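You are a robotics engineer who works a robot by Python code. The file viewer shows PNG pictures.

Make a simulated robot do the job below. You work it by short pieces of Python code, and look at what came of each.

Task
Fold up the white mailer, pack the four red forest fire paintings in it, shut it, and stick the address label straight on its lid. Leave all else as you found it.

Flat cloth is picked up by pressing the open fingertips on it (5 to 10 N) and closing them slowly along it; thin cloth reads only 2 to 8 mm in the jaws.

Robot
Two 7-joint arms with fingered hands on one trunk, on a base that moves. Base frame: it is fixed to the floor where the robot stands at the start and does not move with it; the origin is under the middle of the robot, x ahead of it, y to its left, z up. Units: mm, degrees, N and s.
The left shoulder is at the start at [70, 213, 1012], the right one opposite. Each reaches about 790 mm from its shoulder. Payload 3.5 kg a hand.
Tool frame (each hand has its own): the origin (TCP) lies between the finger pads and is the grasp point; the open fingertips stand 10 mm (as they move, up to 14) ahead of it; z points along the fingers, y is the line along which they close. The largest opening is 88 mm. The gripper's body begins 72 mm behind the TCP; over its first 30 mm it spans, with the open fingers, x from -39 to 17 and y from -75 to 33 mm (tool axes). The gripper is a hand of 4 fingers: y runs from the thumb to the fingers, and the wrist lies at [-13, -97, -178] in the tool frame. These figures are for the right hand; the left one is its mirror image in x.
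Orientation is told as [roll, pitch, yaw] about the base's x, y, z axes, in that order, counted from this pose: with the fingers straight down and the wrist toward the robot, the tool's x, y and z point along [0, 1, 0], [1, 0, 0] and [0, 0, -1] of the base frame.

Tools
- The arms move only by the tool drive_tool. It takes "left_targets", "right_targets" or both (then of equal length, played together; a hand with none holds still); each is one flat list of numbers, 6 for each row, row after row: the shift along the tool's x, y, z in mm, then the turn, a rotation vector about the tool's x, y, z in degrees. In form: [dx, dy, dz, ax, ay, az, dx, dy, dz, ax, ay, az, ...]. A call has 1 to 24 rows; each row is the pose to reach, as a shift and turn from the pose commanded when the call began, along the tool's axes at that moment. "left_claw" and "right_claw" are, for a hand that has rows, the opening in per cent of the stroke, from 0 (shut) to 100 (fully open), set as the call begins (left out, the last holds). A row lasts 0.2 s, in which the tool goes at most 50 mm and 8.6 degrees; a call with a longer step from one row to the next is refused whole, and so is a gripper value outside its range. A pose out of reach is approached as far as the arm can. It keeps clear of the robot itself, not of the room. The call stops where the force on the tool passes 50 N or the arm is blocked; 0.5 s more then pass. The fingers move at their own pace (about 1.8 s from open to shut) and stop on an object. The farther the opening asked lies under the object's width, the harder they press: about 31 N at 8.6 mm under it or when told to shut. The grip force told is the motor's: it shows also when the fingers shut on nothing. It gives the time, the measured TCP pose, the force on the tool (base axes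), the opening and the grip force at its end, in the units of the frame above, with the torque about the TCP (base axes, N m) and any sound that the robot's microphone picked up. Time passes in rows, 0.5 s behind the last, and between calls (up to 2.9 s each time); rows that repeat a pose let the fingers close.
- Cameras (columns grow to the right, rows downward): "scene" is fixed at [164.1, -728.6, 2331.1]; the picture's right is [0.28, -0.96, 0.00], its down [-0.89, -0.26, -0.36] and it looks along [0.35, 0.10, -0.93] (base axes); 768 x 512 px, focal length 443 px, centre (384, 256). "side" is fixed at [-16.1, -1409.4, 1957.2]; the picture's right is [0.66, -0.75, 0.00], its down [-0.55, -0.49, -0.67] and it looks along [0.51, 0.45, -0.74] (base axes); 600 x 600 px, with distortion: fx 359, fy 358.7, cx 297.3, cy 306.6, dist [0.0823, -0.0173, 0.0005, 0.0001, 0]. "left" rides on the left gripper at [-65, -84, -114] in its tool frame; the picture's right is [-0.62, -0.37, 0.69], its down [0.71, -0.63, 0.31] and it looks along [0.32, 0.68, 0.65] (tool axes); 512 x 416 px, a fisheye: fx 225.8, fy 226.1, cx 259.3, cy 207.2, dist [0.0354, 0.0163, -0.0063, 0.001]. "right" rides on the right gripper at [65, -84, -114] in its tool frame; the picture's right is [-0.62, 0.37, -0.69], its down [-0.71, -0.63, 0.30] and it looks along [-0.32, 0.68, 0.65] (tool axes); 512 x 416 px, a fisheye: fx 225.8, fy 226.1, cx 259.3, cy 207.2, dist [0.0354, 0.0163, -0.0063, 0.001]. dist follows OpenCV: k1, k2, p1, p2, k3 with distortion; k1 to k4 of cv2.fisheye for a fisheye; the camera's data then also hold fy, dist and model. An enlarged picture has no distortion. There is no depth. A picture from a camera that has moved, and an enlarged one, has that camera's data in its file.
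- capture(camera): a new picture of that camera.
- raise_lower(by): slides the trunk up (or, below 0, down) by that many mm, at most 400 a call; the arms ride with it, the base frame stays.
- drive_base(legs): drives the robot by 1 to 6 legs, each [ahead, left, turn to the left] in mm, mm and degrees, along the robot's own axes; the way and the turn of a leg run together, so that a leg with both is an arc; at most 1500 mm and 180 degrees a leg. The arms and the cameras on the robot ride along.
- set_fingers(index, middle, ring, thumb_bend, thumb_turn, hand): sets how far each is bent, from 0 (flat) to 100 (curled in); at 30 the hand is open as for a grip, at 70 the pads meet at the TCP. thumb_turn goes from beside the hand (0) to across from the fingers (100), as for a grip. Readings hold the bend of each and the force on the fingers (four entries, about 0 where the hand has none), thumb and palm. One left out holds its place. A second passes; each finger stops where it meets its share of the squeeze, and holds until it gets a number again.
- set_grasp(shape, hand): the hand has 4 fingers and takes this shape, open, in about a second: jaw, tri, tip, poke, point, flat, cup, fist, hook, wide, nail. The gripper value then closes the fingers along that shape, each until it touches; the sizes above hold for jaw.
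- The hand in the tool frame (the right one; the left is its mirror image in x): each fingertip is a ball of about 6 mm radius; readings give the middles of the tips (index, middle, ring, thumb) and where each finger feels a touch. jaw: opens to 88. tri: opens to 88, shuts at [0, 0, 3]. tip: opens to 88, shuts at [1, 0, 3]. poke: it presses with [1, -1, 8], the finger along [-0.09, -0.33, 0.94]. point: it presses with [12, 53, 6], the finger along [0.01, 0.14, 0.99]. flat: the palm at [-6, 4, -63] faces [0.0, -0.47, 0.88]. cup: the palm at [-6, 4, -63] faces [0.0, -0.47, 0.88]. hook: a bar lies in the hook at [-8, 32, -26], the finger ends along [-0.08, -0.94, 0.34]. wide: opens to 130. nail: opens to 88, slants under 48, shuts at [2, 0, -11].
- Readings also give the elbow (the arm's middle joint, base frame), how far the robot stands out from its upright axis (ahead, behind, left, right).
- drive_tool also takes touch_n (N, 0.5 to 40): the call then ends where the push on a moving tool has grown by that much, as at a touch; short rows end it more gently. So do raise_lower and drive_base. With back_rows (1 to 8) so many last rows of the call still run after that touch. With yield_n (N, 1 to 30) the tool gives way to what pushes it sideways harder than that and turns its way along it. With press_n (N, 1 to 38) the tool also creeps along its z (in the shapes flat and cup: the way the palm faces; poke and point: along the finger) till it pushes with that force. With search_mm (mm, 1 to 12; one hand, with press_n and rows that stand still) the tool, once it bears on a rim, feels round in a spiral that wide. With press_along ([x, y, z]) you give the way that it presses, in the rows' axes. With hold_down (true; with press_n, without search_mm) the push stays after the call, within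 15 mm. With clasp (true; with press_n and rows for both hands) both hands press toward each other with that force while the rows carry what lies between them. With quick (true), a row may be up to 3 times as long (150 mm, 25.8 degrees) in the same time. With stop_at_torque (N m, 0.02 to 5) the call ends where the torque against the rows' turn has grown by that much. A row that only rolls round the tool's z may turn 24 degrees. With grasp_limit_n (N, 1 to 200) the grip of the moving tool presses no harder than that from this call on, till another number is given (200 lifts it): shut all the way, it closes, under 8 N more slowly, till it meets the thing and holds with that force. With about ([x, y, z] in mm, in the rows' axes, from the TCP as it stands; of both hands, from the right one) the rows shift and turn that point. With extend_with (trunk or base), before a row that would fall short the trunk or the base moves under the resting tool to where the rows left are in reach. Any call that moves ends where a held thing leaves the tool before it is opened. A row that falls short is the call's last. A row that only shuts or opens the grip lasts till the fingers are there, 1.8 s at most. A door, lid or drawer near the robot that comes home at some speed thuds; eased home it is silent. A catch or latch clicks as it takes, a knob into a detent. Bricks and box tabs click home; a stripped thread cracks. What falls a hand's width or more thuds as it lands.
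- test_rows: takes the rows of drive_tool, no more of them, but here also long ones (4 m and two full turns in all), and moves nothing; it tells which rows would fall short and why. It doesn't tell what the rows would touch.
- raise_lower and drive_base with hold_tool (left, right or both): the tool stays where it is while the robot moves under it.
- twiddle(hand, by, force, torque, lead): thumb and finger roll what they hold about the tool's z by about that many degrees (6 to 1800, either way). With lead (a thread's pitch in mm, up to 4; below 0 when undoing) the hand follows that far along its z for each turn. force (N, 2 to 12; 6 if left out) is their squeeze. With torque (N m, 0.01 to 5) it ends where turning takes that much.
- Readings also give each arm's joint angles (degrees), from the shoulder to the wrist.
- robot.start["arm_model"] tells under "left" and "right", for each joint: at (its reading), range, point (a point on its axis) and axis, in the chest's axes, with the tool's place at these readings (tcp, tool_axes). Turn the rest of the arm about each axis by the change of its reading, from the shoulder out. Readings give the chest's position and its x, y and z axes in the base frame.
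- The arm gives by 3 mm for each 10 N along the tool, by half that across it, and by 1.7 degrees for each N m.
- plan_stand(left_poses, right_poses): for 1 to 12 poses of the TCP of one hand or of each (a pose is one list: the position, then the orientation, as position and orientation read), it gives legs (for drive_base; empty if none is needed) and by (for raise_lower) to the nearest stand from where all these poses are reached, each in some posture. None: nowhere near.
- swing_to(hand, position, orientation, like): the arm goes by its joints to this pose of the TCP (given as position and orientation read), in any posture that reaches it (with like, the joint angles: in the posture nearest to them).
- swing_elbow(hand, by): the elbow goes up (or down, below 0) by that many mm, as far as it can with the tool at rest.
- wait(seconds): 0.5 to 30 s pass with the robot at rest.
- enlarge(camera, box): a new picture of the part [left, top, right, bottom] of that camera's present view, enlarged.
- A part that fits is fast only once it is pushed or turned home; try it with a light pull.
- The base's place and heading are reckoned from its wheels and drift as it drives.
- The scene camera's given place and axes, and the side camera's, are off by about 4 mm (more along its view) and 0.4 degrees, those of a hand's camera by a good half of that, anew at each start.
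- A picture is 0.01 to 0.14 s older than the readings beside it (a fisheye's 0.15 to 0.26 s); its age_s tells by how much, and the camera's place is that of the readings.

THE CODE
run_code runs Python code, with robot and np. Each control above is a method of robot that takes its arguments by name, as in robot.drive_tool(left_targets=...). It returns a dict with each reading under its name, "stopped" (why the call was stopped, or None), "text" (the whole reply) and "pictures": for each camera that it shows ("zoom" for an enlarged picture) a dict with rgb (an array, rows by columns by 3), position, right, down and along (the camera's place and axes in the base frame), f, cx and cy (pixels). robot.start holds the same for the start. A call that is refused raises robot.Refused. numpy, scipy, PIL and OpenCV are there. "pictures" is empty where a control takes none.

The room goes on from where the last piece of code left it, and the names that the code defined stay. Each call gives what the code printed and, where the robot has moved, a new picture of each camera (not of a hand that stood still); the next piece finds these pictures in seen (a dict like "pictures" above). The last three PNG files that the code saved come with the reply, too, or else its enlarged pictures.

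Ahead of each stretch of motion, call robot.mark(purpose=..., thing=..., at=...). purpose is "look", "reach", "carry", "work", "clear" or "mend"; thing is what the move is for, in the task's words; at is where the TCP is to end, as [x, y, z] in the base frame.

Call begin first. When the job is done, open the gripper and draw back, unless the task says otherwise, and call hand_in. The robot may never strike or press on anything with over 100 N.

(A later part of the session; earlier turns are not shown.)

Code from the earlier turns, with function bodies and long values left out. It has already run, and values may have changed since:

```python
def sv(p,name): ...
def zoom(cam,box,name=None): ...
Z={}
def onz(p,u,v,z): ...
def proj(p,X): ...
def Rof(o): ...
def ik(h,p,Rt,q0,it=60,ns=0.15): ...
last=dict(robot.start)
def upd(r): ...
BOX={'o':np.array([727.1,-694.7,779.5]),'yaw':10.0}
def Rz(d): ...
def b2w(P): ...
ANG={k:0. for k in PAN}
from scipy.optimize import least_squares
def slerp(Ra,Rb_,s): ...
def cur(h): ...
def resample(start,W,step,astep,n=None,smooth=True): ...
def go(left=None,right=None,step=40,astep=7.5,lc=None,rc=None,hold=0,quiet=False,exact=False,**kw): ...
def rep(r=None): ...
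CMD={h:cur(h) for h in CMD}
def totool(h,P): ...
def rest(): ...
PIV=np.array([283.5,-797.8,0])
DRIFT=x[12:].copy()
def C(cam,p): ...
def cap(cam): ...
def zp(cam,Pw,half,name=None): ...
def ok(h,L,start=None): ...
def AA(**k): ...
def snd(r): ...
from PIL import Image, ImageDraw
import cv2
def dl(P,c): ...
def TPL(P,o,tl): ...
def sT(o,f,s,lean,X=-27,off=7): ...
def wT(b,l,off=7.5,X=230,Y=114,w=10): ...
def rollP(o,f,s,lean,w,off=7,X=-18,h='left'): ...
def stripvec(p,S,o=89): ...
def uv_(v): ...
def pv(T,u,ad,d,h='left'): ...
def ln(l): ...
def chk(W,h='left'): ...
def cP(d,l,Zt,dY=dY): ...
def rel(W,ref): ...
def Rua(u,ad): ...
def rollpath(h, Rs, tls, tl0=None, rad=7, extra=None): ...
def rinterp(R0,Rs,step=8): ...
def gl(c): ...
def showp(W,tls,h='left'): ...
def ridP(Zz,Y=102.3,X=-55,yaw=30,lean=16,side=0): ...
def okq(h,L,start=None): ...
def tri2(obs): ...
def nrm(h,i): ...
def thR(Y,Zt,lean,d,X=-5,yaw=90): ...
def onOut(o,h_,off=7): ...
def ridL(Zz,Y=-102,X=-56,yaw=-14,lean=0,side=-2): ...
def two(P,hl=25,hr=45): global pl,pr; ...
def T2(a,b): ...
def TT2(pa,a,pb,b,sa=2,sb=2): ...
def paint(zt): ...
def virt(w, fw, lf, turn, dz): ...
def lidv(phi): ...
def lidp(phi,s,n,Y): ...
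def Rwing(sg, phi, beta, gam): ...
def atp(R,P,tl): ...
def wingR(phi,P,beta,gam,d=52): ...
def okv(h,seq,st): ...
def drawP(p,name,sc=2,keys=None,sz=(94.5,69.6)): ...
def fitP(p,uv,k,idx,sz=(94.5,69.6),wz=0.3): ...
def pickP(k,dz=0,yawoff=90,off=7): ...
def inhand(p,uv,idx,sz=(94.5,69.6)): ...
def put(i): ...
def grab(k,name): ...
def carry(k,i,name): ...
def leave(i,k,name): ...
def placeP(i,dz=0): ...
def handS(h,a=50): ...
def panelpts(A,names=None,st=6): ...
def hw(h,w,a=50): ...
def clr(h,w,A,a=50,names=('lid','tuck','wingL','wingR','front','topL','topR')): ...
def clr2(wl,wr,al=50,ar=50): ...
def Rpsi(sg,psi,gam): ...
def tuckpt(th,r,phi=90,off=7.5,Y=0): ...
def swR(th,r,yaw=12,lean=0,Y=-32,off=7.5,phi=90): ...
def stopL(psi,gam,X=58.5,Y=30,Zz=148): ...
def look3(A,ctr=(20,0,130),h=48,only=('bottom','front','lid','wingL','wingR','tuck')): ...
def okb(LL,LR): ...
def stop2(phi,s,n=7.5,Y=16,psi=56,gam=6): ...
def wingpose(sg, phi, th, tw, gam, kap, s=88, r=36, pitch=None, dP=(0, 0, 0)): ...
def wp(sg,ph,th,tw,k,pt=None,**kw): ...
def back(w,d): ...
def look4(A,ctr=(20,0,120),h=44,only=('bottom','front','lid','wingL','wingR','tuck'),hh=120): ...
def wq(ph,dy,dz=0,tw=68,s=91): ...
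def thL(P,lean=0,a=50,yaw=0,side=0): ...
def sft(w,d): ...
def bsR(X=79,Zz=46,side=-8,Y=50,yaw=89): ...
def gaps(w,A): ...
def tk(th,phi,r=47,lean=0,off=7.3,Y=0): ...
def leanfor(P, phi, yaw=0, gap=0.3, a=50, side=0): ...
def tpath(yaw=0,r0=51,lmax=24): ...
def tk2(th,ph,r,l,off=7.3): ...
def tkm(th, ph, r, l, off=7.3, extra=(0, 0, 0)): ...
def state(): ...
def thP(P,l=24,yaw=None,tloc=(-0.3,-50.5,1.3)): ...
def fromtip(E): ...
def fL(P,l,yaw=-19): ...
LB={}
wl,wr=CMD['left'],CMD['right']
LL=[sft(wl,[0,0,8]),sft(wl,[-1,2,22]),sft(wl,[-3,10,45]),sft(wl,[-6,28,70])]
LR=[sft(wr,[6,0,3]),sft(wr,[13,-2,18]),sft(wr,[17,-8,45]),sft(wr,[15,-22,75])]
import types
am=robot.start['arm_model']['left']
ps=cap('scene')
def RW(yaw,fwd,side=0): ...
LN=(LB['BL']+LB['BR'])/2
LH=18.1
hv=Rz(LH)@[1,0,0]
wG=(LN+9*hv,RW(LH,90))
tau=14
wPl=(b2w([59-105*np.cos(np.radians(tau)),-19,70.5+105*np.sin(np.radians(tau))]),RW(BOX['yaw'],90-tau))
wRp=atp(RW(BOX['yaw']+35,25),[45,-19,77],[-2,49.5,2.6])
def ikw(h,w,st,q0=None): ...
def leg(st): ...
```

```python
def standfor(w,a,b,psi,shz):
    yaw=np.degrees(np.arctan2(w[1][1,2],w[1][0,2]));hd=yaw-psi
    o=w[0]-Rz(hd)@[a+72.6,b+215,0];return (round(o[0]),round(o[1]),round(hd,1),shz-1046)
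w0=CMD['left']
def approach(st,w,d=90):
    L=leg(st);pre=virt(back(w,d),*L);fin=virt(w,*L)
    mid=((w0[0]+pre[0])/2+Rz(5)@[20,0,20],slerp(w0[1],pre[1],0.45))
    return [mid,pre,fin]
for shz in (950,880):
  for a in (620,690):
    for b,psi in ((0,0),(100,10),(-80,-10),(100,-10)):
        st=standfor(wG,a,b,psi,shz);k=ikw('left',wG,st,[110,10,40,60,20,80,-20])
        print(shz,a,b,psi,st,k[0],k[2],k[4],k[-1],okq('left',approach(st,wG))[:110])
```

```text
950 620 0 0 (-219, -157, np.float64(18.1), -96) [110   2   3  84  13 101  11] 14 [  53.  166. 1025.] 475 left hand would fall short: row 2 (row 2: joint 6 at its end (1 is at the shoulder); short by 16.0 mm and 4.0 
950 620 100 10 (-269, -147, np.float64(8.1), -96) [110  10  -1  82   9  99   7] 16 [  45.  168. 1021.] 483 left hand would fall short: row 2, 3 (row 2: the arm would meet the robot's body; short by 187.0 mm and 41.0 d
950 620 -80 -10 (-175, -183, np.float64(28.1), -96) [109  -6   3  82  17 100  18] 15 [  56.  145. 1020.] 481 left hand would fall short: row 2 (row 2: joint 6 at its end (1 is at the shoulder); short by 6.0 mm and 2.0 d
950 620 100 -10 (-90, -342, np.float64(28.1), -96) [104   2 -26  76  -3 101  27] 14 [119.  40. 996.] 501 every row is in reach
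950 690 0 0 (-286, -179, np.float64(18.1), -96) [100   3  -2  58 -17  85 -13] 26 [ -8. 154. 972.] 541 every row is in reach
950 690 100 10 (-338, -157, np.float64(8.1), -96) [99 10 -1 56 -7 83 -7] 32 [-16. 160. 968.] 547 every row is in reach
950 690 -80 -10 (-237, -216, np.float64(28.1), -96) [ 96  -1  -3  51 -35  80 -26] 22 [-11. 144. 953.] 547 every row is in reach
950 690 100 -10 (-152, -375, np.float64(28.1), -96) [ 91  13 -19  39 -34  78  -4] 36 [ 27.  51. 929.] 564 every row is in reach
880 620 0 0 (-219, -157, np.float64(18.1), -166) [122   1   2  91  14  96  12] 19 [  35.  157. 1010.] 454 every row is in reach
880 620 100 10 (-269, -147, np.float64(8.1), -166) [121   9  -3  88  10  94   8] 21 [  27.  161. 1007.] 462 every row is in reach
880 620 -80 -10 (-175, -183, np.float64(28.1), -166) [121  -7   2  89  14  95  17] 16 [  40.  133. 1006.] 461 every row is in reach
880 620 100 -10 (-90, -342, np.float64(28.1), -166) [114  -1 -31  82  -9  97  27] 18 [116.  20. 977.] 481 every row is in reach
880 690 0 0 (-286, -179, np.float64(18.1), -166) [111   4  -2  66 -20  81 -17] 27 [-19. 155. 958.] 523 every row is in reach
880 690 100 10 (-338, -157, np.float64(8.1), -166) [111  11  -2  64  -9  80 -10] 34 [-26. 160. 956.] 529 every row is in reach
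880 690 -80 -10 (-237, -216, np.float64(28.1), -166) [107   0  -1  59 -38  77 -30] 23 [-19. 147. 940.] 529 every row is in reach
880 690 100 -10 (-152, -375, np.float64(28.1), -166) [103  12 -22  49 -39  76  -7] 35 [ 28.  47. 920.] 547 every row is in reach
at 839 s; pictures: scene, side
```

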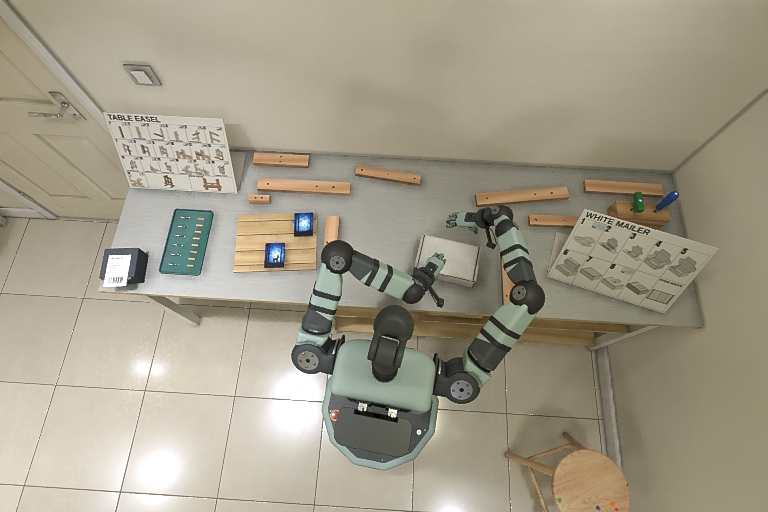

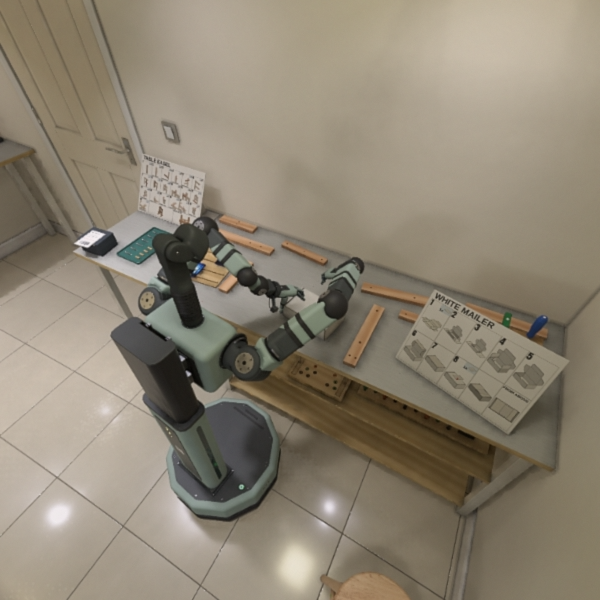

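```python
stA=standfor(wG,660,80,-8,940);print(stA,ikw('left',wG,stA,[110,10,40,60,20,80,-20]),okq('left',approach(stA,wG,100)))
wRp=atp(RW(BOX['yaw']+40,35),[45,-19,77],[-2,49.5,2.6])
pA=approach(stA,wG,100)
for a,b,psi in ((560,-100,-10),(560,-160,-16),(600,-100,-10),(540,-220,-20),(560,-220,-12),(580,-160,-8)):
    st=standfor(wPl,a,b,psi,940);L=leg(st);k=ikw('left',wPl,st,[110,10,40,60,20,80,-20]);kr=ikw('right',wRp,st,last['right_joint angles'])
    seq=pA+[virt(sft(wPl,[0,0,60]),*L),virt(wPl,*L),virt(sft(wPl,[-50,0,0]),*L)]
    print(a,b,psi,st,k[0],k[2],k[4],k[6],k[-1],okq('left',seq)[:100],'| R',kr[0],kr[-1],okq('right',[virt(wRp,*L)])[:60])
```

```text
(-156, -325, np.float64(26.1), -106) (array([102,   4, -24,  64, -23,  91,   5]), np.float64(0.0), 24, 'elbow', array([ 63.,  58., 976.]), 'past edge', -334, -167, 'wd', 526) every row is in reach
560 -100 -10 (140, -1084, np.float64(12.1), -106) [128  -3  15 109  35  93  25] 20 [ 413. -831. 1101.] -180 385 every row is in reach | R [107  12  68  76  17  23 -58] 498 every row is in reach
560 -160 -16 (150, -1087, np.float64(18.1), -106) [128 -11  16 105  32  91  25] 12 [ 403. -844. 1097.] -193 398 every row is in reach | R [110  21  66  86  19  29 -54] 468 every row is in reach
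600 -100 -10 (101, -1092, np.float64(12.1), -106) [127  -9   2 100  -1  86   3] 14 [ 381. -860. 1093.] -218 423 every row is in reach | R [104   7  68  62  15  15 -61] 535 every row is in reach
540 -220 -20 (165, -1064, np.float64(22.1), -106) [128 -12  24 105  33  91  21] 11 [ 402. -817. 1096.] -187 398 every row is in reach | R [113  32  64  99  20  34 -54] 426 every row is in reach
560 -220 -12 (120, -988, np.float64(14.1), -106) [124  -5  31 101  20  89  -5] 18 [ 397. -740. 1083.] -176 417 every row is in reach | R [111  30  62  89  11  20 -62] 460 every row is in reach
580 -160 -8 (102, -1007, np.float64(10.1), -106) [125  -3  23 101  18  88  -2] 20 [ 392. -763. 1088.] -186 417 every row is in reach | R [108  19  64  76  10  15 -61] 500 every row is in reach
at 844 s; pictures: scene, side
```

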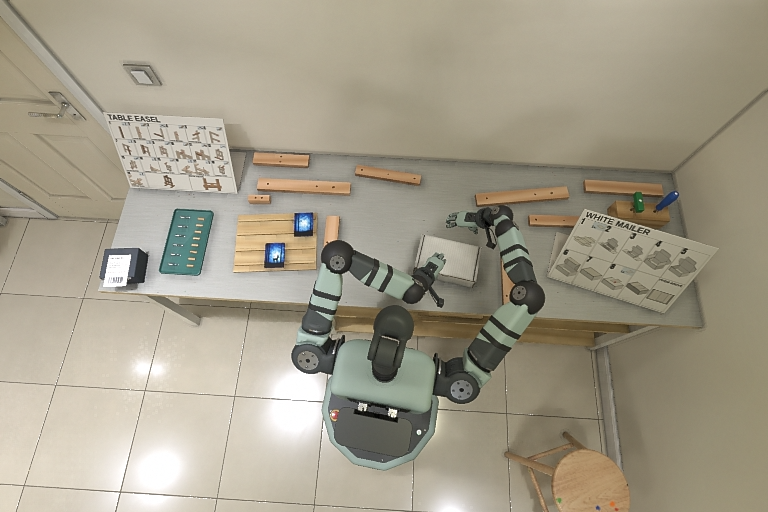

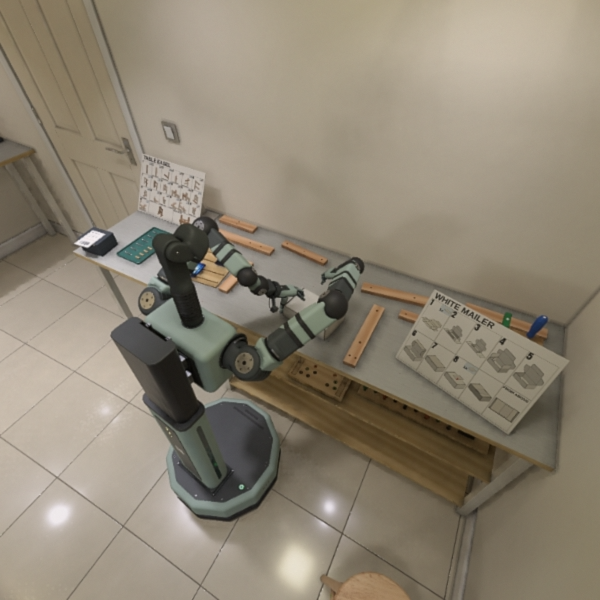

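```python
def arcleg(st):
    x0,y0,h0=last['robot x, y, heading'];t=st[2]-h0;a=np.radians(t)/2
    d=Rz(-h0-t/2)@[st[0]-x0,st[1]-y0,0]/(np.sinc(a/np.pi));return [float(d[0]),float(d[1]),float(t)]
lg=arcleg(stA);print(lg)
robot.mark(purpose='reach',thing='address label',at=wG[0].tolist())
r=upd(robot.drive_base(legs=[lg]));print(r['stopped'],last['robot x, y, heading']);rest();rep()
```

```text
[-292.8919406295832, 493.8952420959649, 20.700000000000003]
None [-161.6, -311.6, 26.1]
t 847.6 stopped: None []
  left [-495.3  613.2  135.8] [ 0.1 -9.7  1.9] F [-0.7  0.  -1.4] w 82.4 ff [0.0, 0.0, 0.0, 0.0, 0.1, 0.0] q [130  -2  81 115  69  15   8] dcmd [0. 0. 0.]
  right [-302.2  626.8  124.8] [ -8.3  -0.  108.2] F [1.1 0.5 0. ] w 80.9 ff [0.0, 0.0, 0.0, 0.1, 0.0, 0.1] q [ 126   29   36   72   14  -52 -101] dcmd [0. 0. 0.]
at 848 s; pictures: scene, right, left, side
```

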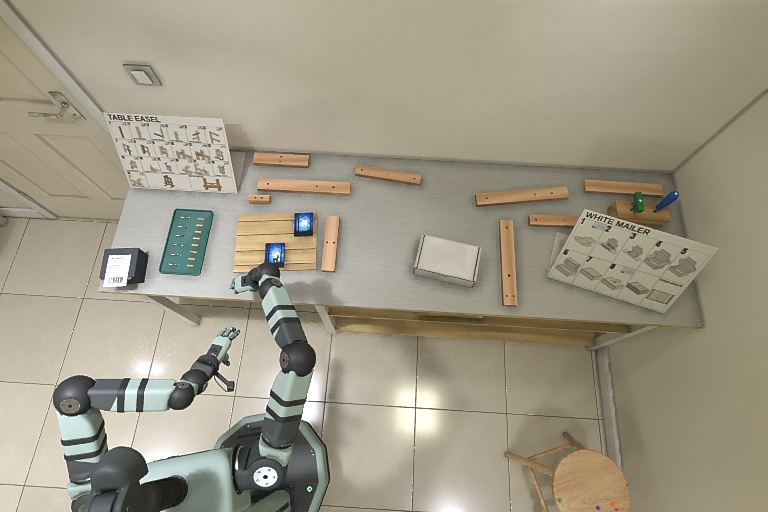

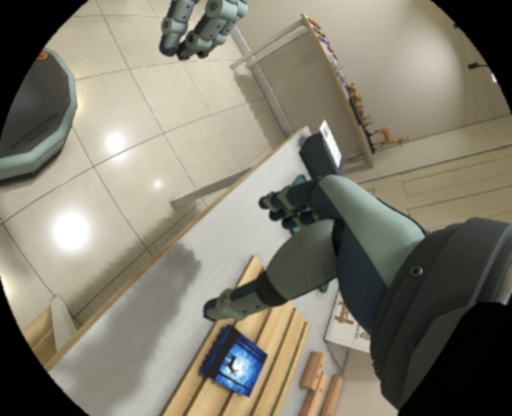

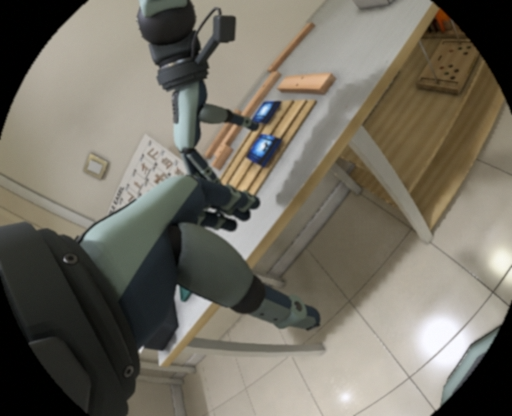

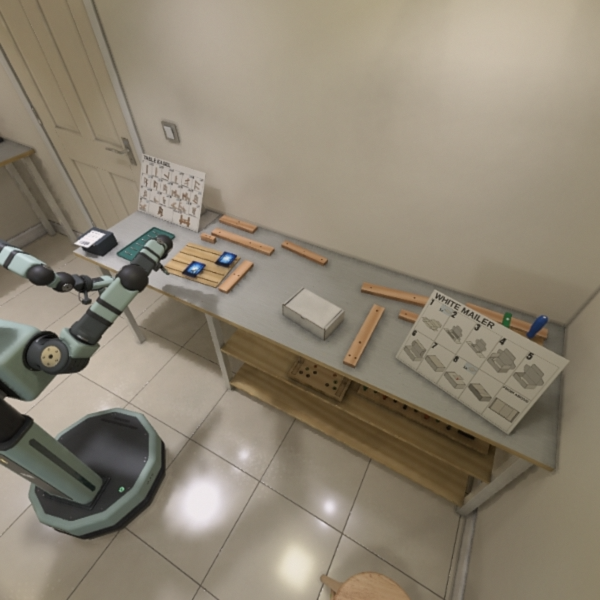

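```python
Z['box_s']=zp('scene',b2w((0,0,50)),40);Z['box_d']=zp('side',b2w((0,0,50)),40)
x0,y0,h0=last['robot x, y, heading']
def relb(a,l,z,R): return np.array([x0,y0,0])+Rz(h0)@[a,l,z],Rz(h0)@R
wRr=relb(545,-250,1096,RW(28,35))
pre=back(wG,85);pre=(pre[0]+[0,0,106],pre[1])
w0=CMD['left'];mid=((w0[0]+pre[0])/2+Rz(h0)@[20,0,20],slerp(w0[1],pre[1],0.45))
wr0=CMD['right'];midr=(wr0[0]*0.6+wRr[0]*0.4+[0,0,25],slerp(wr0[1],wRr[1],0.35))
n=14;LL=resample(w0,[mid,pre],40,7.5,n);LR=resample(wr0,[midr,wRr],40,7.5,n)
print(len(resample(w0,[mid,pre],45,8)),len(resample(wr0,[midr,wRr],45,8)),okb(LL,LR),min(clr2(a,b) for a,b in zip(LL,LR)))
if okb(LL,LR)==['every row is in reach']:
    upd(robot.set_grasp(shape='tri',hand='left'))
    r=go(left=LL,right=LR,exact=True,lc=40,grasp_limit_n=14)
    if not r['stopped']:
        upd(robot.raise_lower(by=-106));rest();rep()
        print(cur('left')[0],last['left_elbow'],last['left_fingertips'],last['chest position'])
        Z['l']=cap('left');sv(Z['l'],'l.png')
```

```text
12 8 ['every row is in reach'] 102
t 855.7 stopped: None ["left joints allow a turn about the tool's z of: [170.0, -120.0]", "right joints allow a turn about the tool's z of: [260.0, -200.0]"]
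  left [-445.2 1070.3  178.5] [-28.2 -89.7  44.1] F [ 0.1 -0.3 -0.3] w 33.2 ff [0.1, 0.0, 0.0, 0.0, 0.0, 0.0] q [  72   52   68   82  -78   14 -108] dcmd [ 0.9 -0.4  0.3]
  right [-318.1  531.   295.4] [ -0.2 -35.   52.1] F [-0.1  0.9 -0.1] w 80.9 ff [0.0, 0.1, 0.1, 0.1, 0.1, 0.0] q [156  70  46 112  30  -5 -66] dcmd [ 1.4 -2.7 -0.8]
t 857.6 stopped: None []
  left [-446.5 1070.9   72.1] [-12.7 -89.7  28.8] F [ 0.2 -0.6 -0.5] w 33.2 ff [0.0, 0.0, 0.0, 0.1, 0.1, 0.0] q [  72   52   68   82  -78   14 -108] dcmd [0. 0. 0.]
  right [-318.4  532.9  189.4] [ -0.1 -35.   52.2] F [-0.8  0.4  0. ] w 80.9 ff [0.1, 0.0, 0.0, 0.0, 0.0, 0.0] q [156  70  48 112  31  -5 -66] dcmd [0. 0. 0.]
[291.1 235.8 871.9] [-116.6, 188.2, 866.7] [[-6.8, 23.9, 4.2], [6.0, 24.0, 4.0], [20.8, -5.7, -46.3], [-0.2, -24.0, 3.1]] [-160.5, -310.0, 941.5]
at 858 s; pictures: scene, right, left, side, l.png
```

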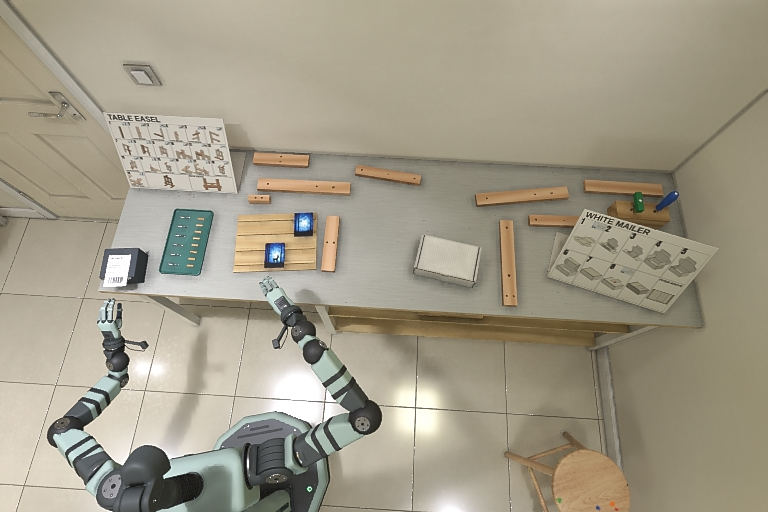

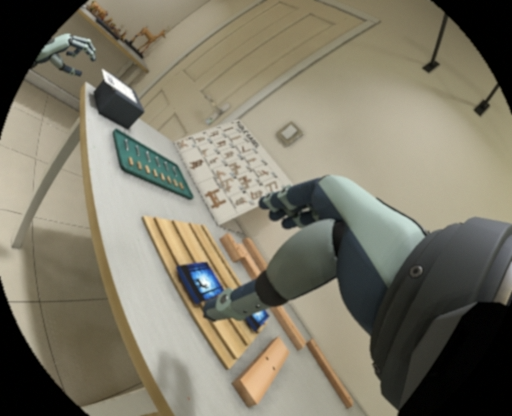

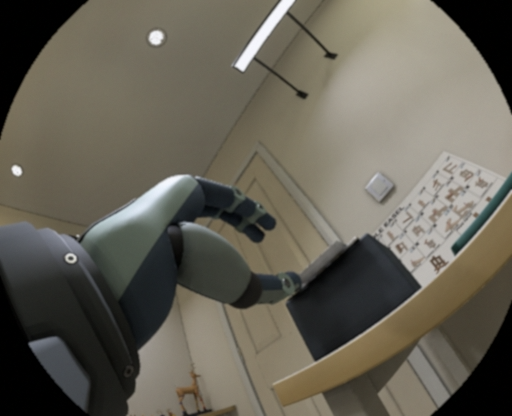

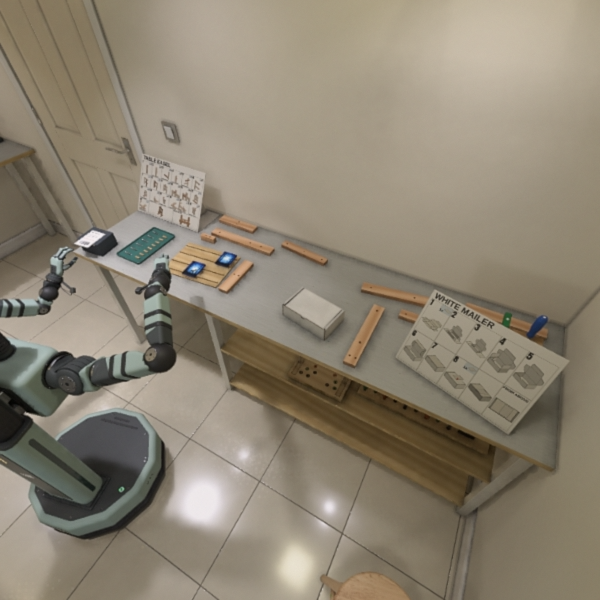

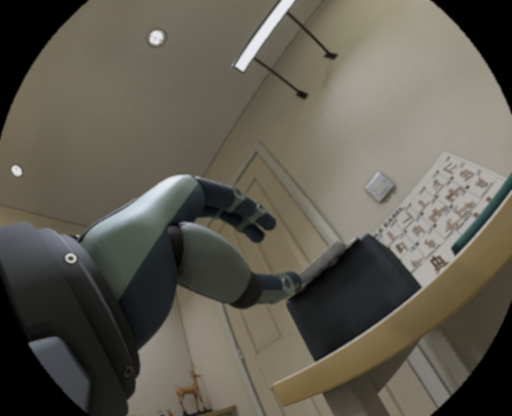

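```python
def mk(p,P,name,sc=2,polys=()):
    im=cv2.resize(p['rgb'].astype(np.uint8),None,fx=sc,fy=sc,interpolation=cv2.INTER_CUBIC)
    for u,v in (proj(p,P)+.5)*sc-.5: cv2.circle(im,(int(round(u)),int(round(v))),3,(0,255,0),1)
    for Q in polys:
        Q=np.vstack([np.linspace(Q[i],Q[(i+1)%len(Q)],8) for i in range(len(Q))]);uv=(proj(p,Q)+.5)*sc-.5
        cv2.polylines(im,[np.round(np.clip(uv,-1e5,1e5)*16).astype(np.int32)],False,(255,0,0),1,cv2.LINE_AA,4)
    if name: Image.fromarray(im).save(name)
    return im
def wt(h): p,R=cur(h);return p+np.array(last[h+'_fingertips'])@R.T
LQ=np.array([LB[k] for k in ('TL','TR','BR','BL')])
Z['ls']=C('scene',zoom('scene',[62,250,182,330]));mk(Z['ls'],wt('left'),'a.png',2,[LQ])
Z['ld']=C('side',zoom('side',[42,215,122,295]));mk(Z['ld'],wt('left'),'b.png',2,[LQ])
Z['l']=cap('left');im=mk(Z['l'],np.vstack([wt('left')[[0,1,3]],[LB[k] for k in ('dFR','dFRb','plateR','tablecorner')]]),None,5,[LQ]);Image.fromarray(im[900:2080,1150:2300]).save('c.png')
```

```text
at 862 s; pictures: a.png, b.png, c.png
```

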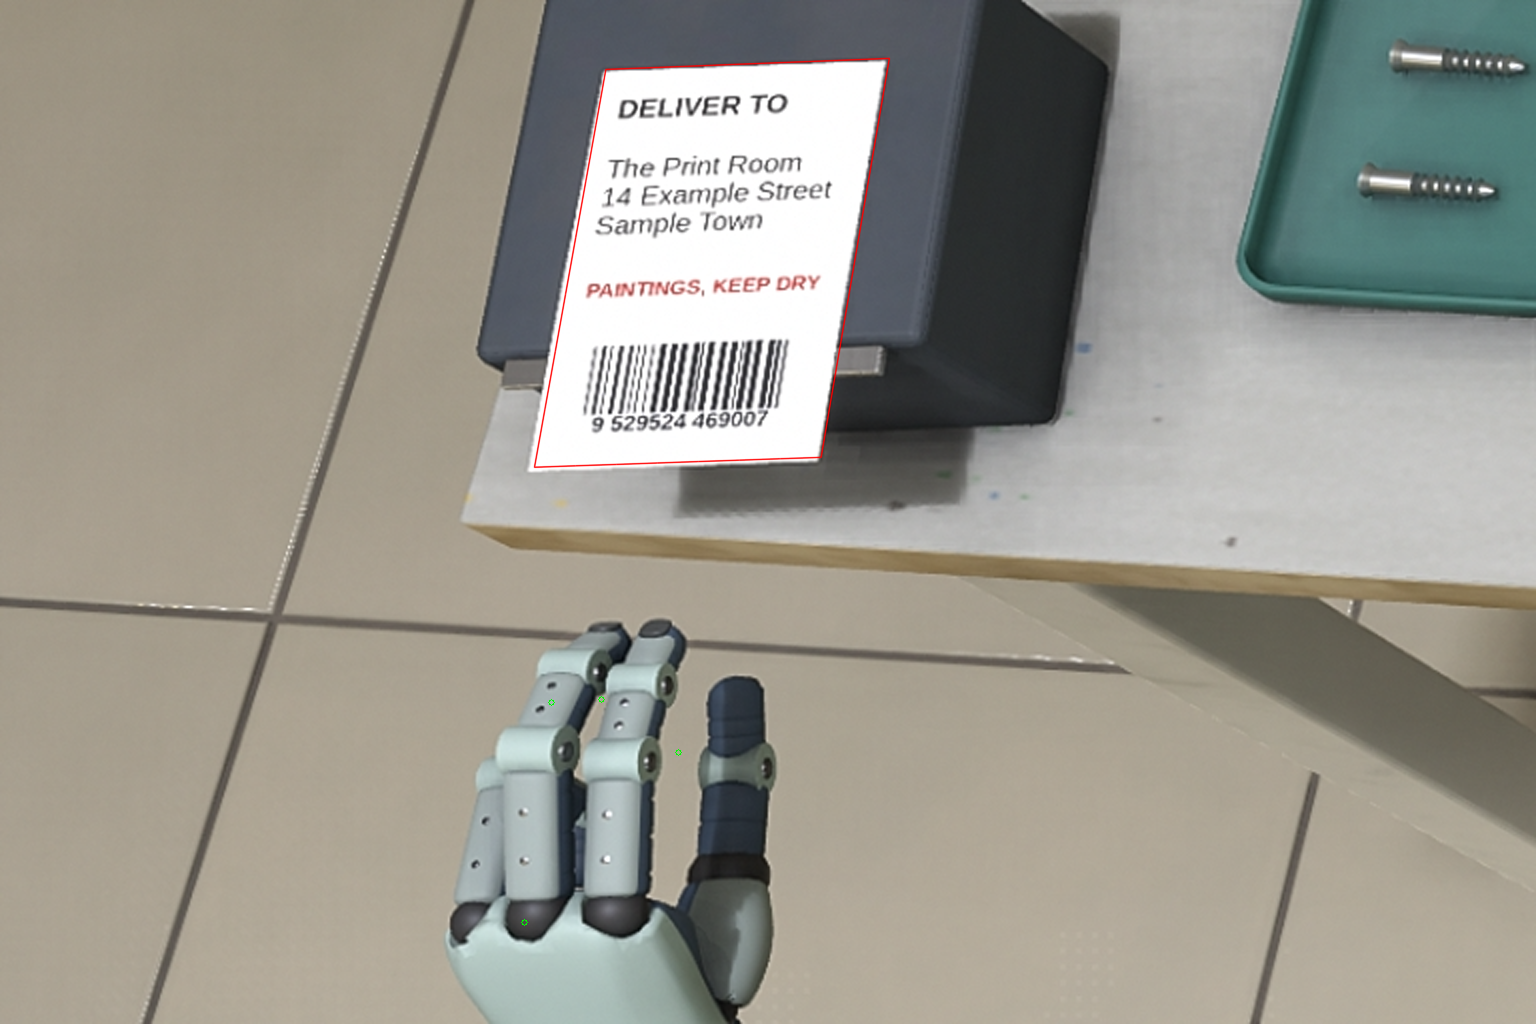

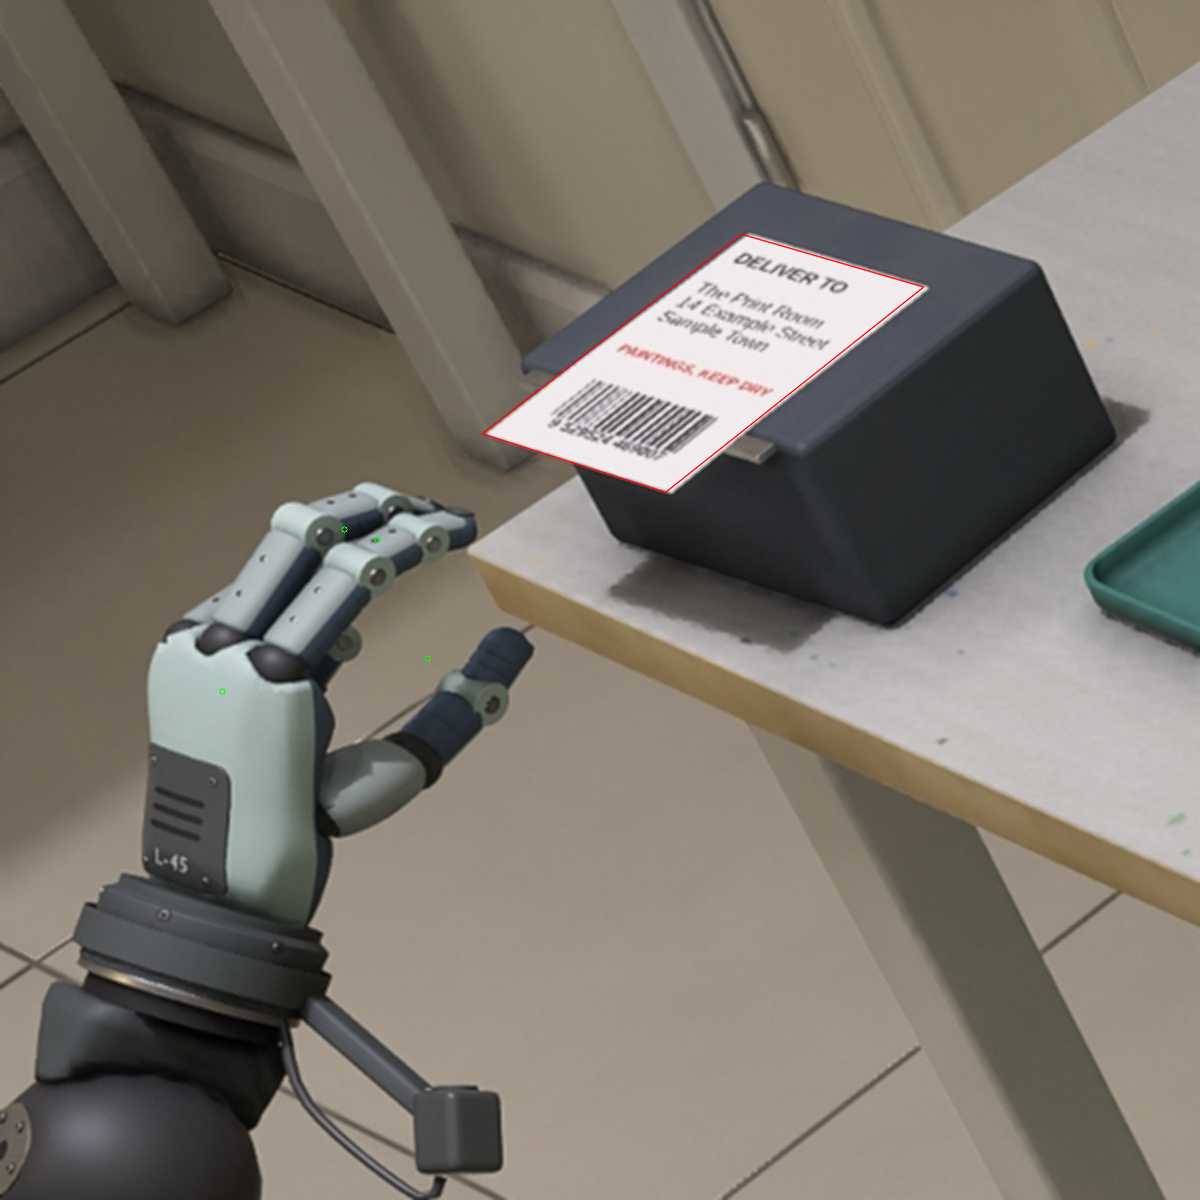

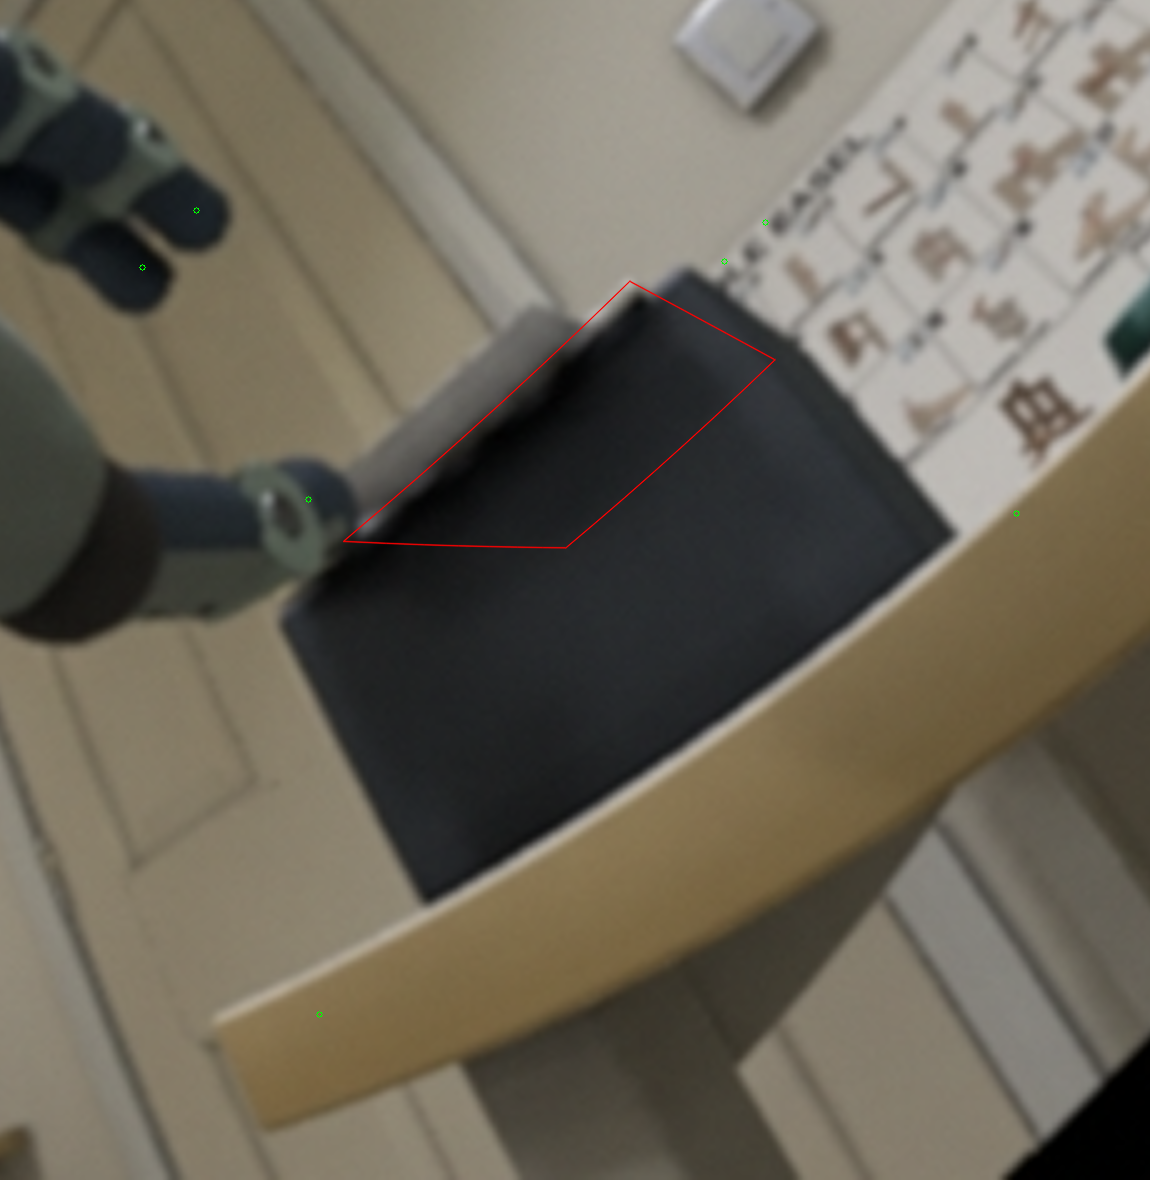

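```python
Z['rs']=zp('scene',wt('right').mean(0),24);mk(Z['rs'],wt('right'),'a.png',2)
Z['rd']=zp('side',wt('right').mean(0),24);mk(Z['rd'],wt('right'),'b.png',2)
print(PIV,DRIFT)
```

```text
[ 283.5 -797.8    0. ] [-4.9 12.8  0.7]
at 866 s; pictures: a.png, b.png
```

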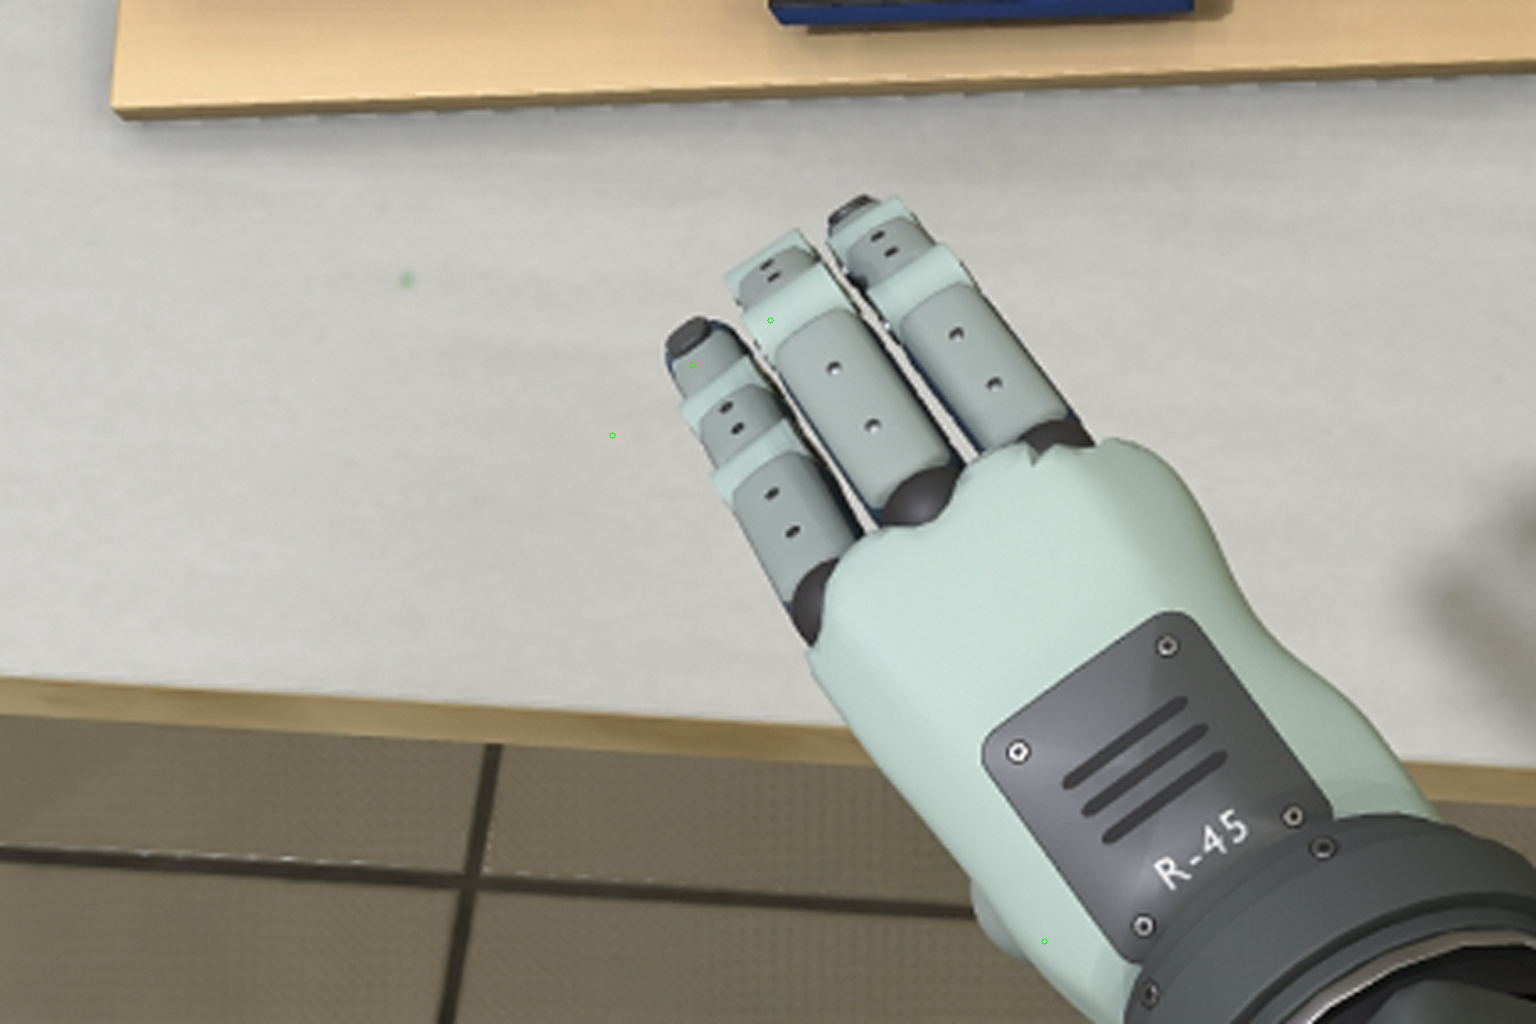

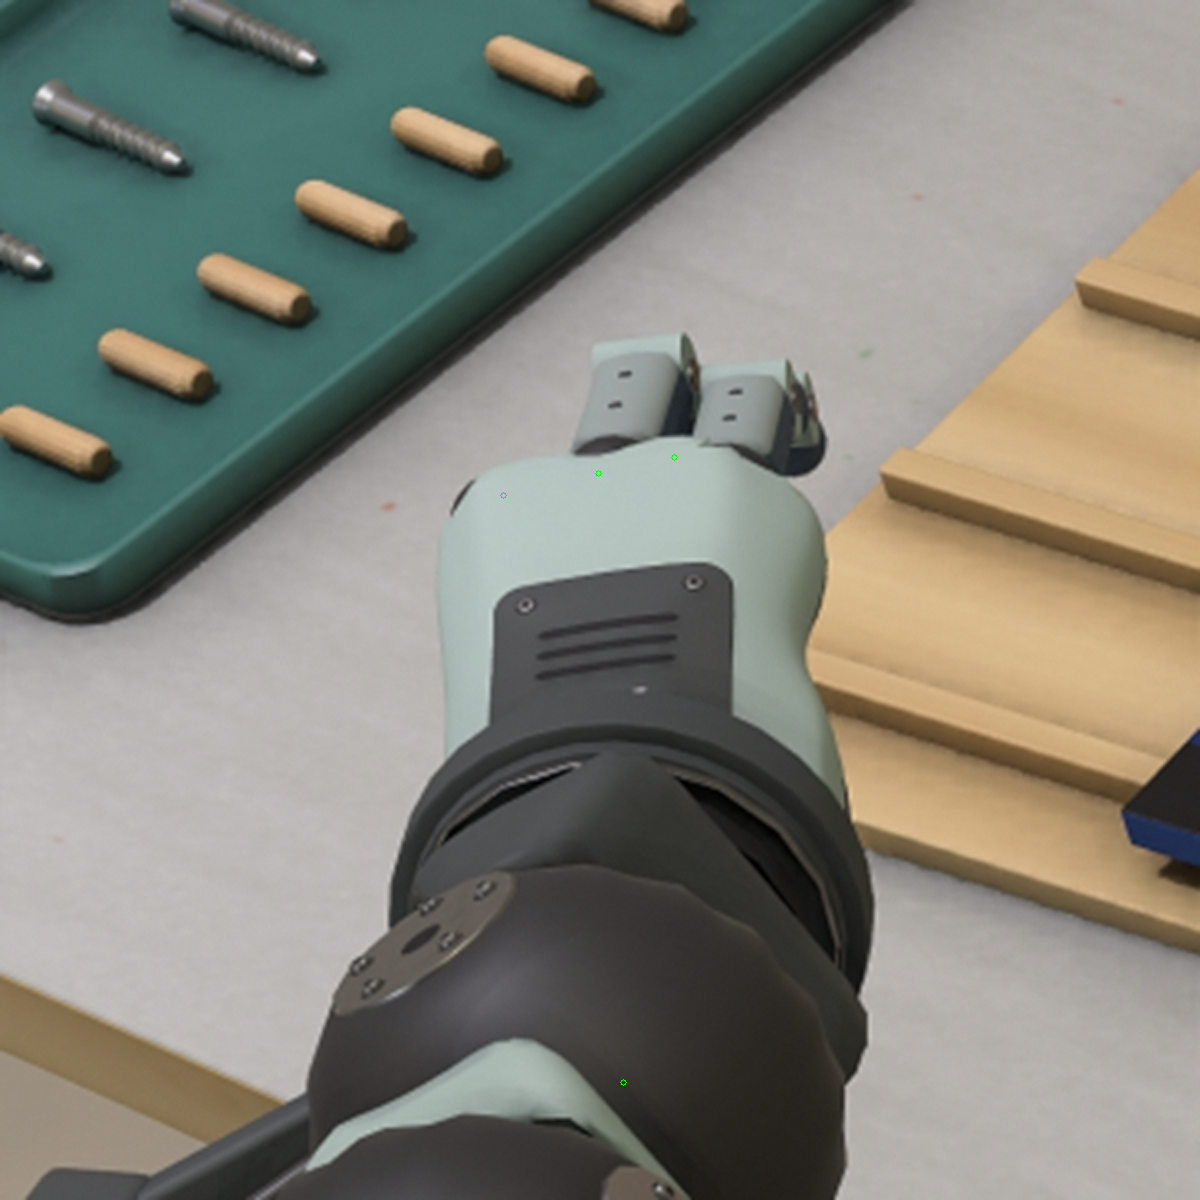

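```python
wl_,wr_=wt('left'),wt('right');c0=cur('left')[0]
s2=lambda u,v:np.array([(u+.5)/2-.5,(v+.5)/2-.5])
obsF=[(Z['ls'],s2(660,645),wl_[0]),(Z['ls'],s2(607,645),wl_[1]),(Z['ls'],s2(737,703),wl_[3]),(Z['ld'],s2(455,528),wl_[0]),(Z['ld'],s2(508,652),wl_[3]),(Z['rs'],s2(702,360),wr_[0]),(Z['rs'],s2(862,240),wr_[2]),(Z['rd'],s2(790,440),wr_[2])]
LF={k:tri2([(Z['ls'],*s2(*a)),(Z['ld'],*s2(*b))])[0] for k,a,b in (('TL',(603,68),(746,233)),('TR',(888,58),(930,287)),('BR',(820,461),(671,493)),('BL',(528,471),(486,433)),('tc',(461,521),(467,553)))}
s5=lambda u,v:np.array([(u+1150+.5)/5-.5,(v+900+.5)/5-.5])
obsH=[(Z['l'],s5(540,301),LF['BR']),(Z['l'],s5(211,1019),LF['tc'])]
def o2f(P,x): return (P-c0)@Rz(x[3]).T+c0+x[:3]
def f2o(P,x): return (P-c0-x[:3])@Rz(x[3])+c0
def rs(x,wh=1):
    o=[(proj(p,o2f(P,x))[0]-uv)*np.linalg.norm(P-p['position'])/p['f'] for p,uv,P in obsF]
    o+=[wh*(proj(p,f2o(P,x))[0]-uv)*np.linalg.norm(P-p['position'])/p['f'] for p,uv,P in obsH]
    return np.concatenate(o)
for wh in (0.01,1):
    s=least_squares(rs,[15,-10,0,0],args=(wh,));print(s.x.round(1),rs(s.x).round(1))
xd=s.x
LO={k:f2o(P,xd) for k,P in LF.items()}
for k in LO: print(k,LF[k].round(1),LO[k].round(1),totool('left',LO[k]).round(1))
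```

```text
[18.5 -4.9 -5.1 -0.3] [ 1.3 -0.7  2.3  0.1  0.6 -2.  -1.5  1.  -3.  -1.1 -0.4 -1.1 -0.8 -0.1 -0.2  1.5 -0.4 -2.3  3.1  3.6]
[18.7 -4.9 -5.6 -0.3] [ 1.7 -0.8  2.6 -0.   0.9 -2.1 -1.1  1.3 -2.6 -0.8 -0.3 -0.9 -0.7  0.1 -0.1  1.9 -0.8 -2.7  2.7  3.2]
TL [461.4 333.2 871.2] [442.2 338.8 876.8] [ 50.7   5.8 175.7]
TR [485.3 259.2 871.6] [466.5 265.  877.2] [-27.    6.1 175.6]
BR [375.7 223.3 870.4] [357.  228.5 876. ] [-27.5   4.4  60.3]
BL [352.4 296.8 870.3] [333.4 301.9 875.9] [49.6  4.4 60.7]
tc [343.8 363.4 791.9] [324.4 368.5 797.5] [115.7 -73.9  73.4]
at 866 s; pictures: none, as the robot has not moved
```

```python
LN=(LO['BL']+LO['BR'])/2;d=LO['TL']+LO['TR']-LO['BL']-LO['BR'];LH=np.degrees(np.arctan2(d[1],d[0]));hv=Rz(LH)@[1,0,0];print(LN,LH)
wG=(LN+9*hv,RW(LH,90))
LL=resample(CMD['left'],[back(wG,35),back(wG,12)],18,5)
if ok('left',LL+[wG]):
    robot.mark(purpose='reach',thing='address label',at=wG[0].tolist())
    r=go(left=LL,exact=True,hold=1);rest()
    LQ=np.array([LO[k] for k in ('TL','TR','BR','BL')])
    Z['ls']=C('scene',zoom('scene',[80,258,155,308]));mk(Z['ls'],o2f(wt('left'),xd),'a.png',2,[o2f(LQ,xd)])
    Z['ld']=C('side',zoom('side',[58,222,112,276]));mk(Z['ld'],o2f(wt('left'),xd),'b.png',2,[o2f(LQ,xd)])
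    Z['l']=cap('left');im=mk(Z['l'],wt('left')[[0,1,3]],None,5,[LQ]);Image.fromarray(im[600:1780,950:2100]).save('c.png')
```

```text
[345.2 265.2 876. ] 18.5903475352671
t 869.5 stopped: None ["left joints allow a turn about the tool's z of: [190.0, -120.0]"]
  left [-391.8 1095.8   74.9] [-131.9  -89.8  148.2] F [0.6 0.6 0. ] w 33.2 ff [0.1, 0.1, 0.0, 0.1, 0.0, 0.0] q [ 70  42  75  61 -70  11 -98] dcmd [ 2.5 -1.6 -1.3]
  right [-318.8  530.6  190.4] [ -0.2 -35.   52.2] F [ 0.3 -0.1 -0.8] w 80.9 ff [0.1, 0.0, 0.1, 0.0, 0.1, 0.0] q [156  70  48 112  31  -5 -66] dcmd [-0.4 -2.3  1. ]
at 872 s; pictures: scene, left, side, a.png, b.png, c.png
```

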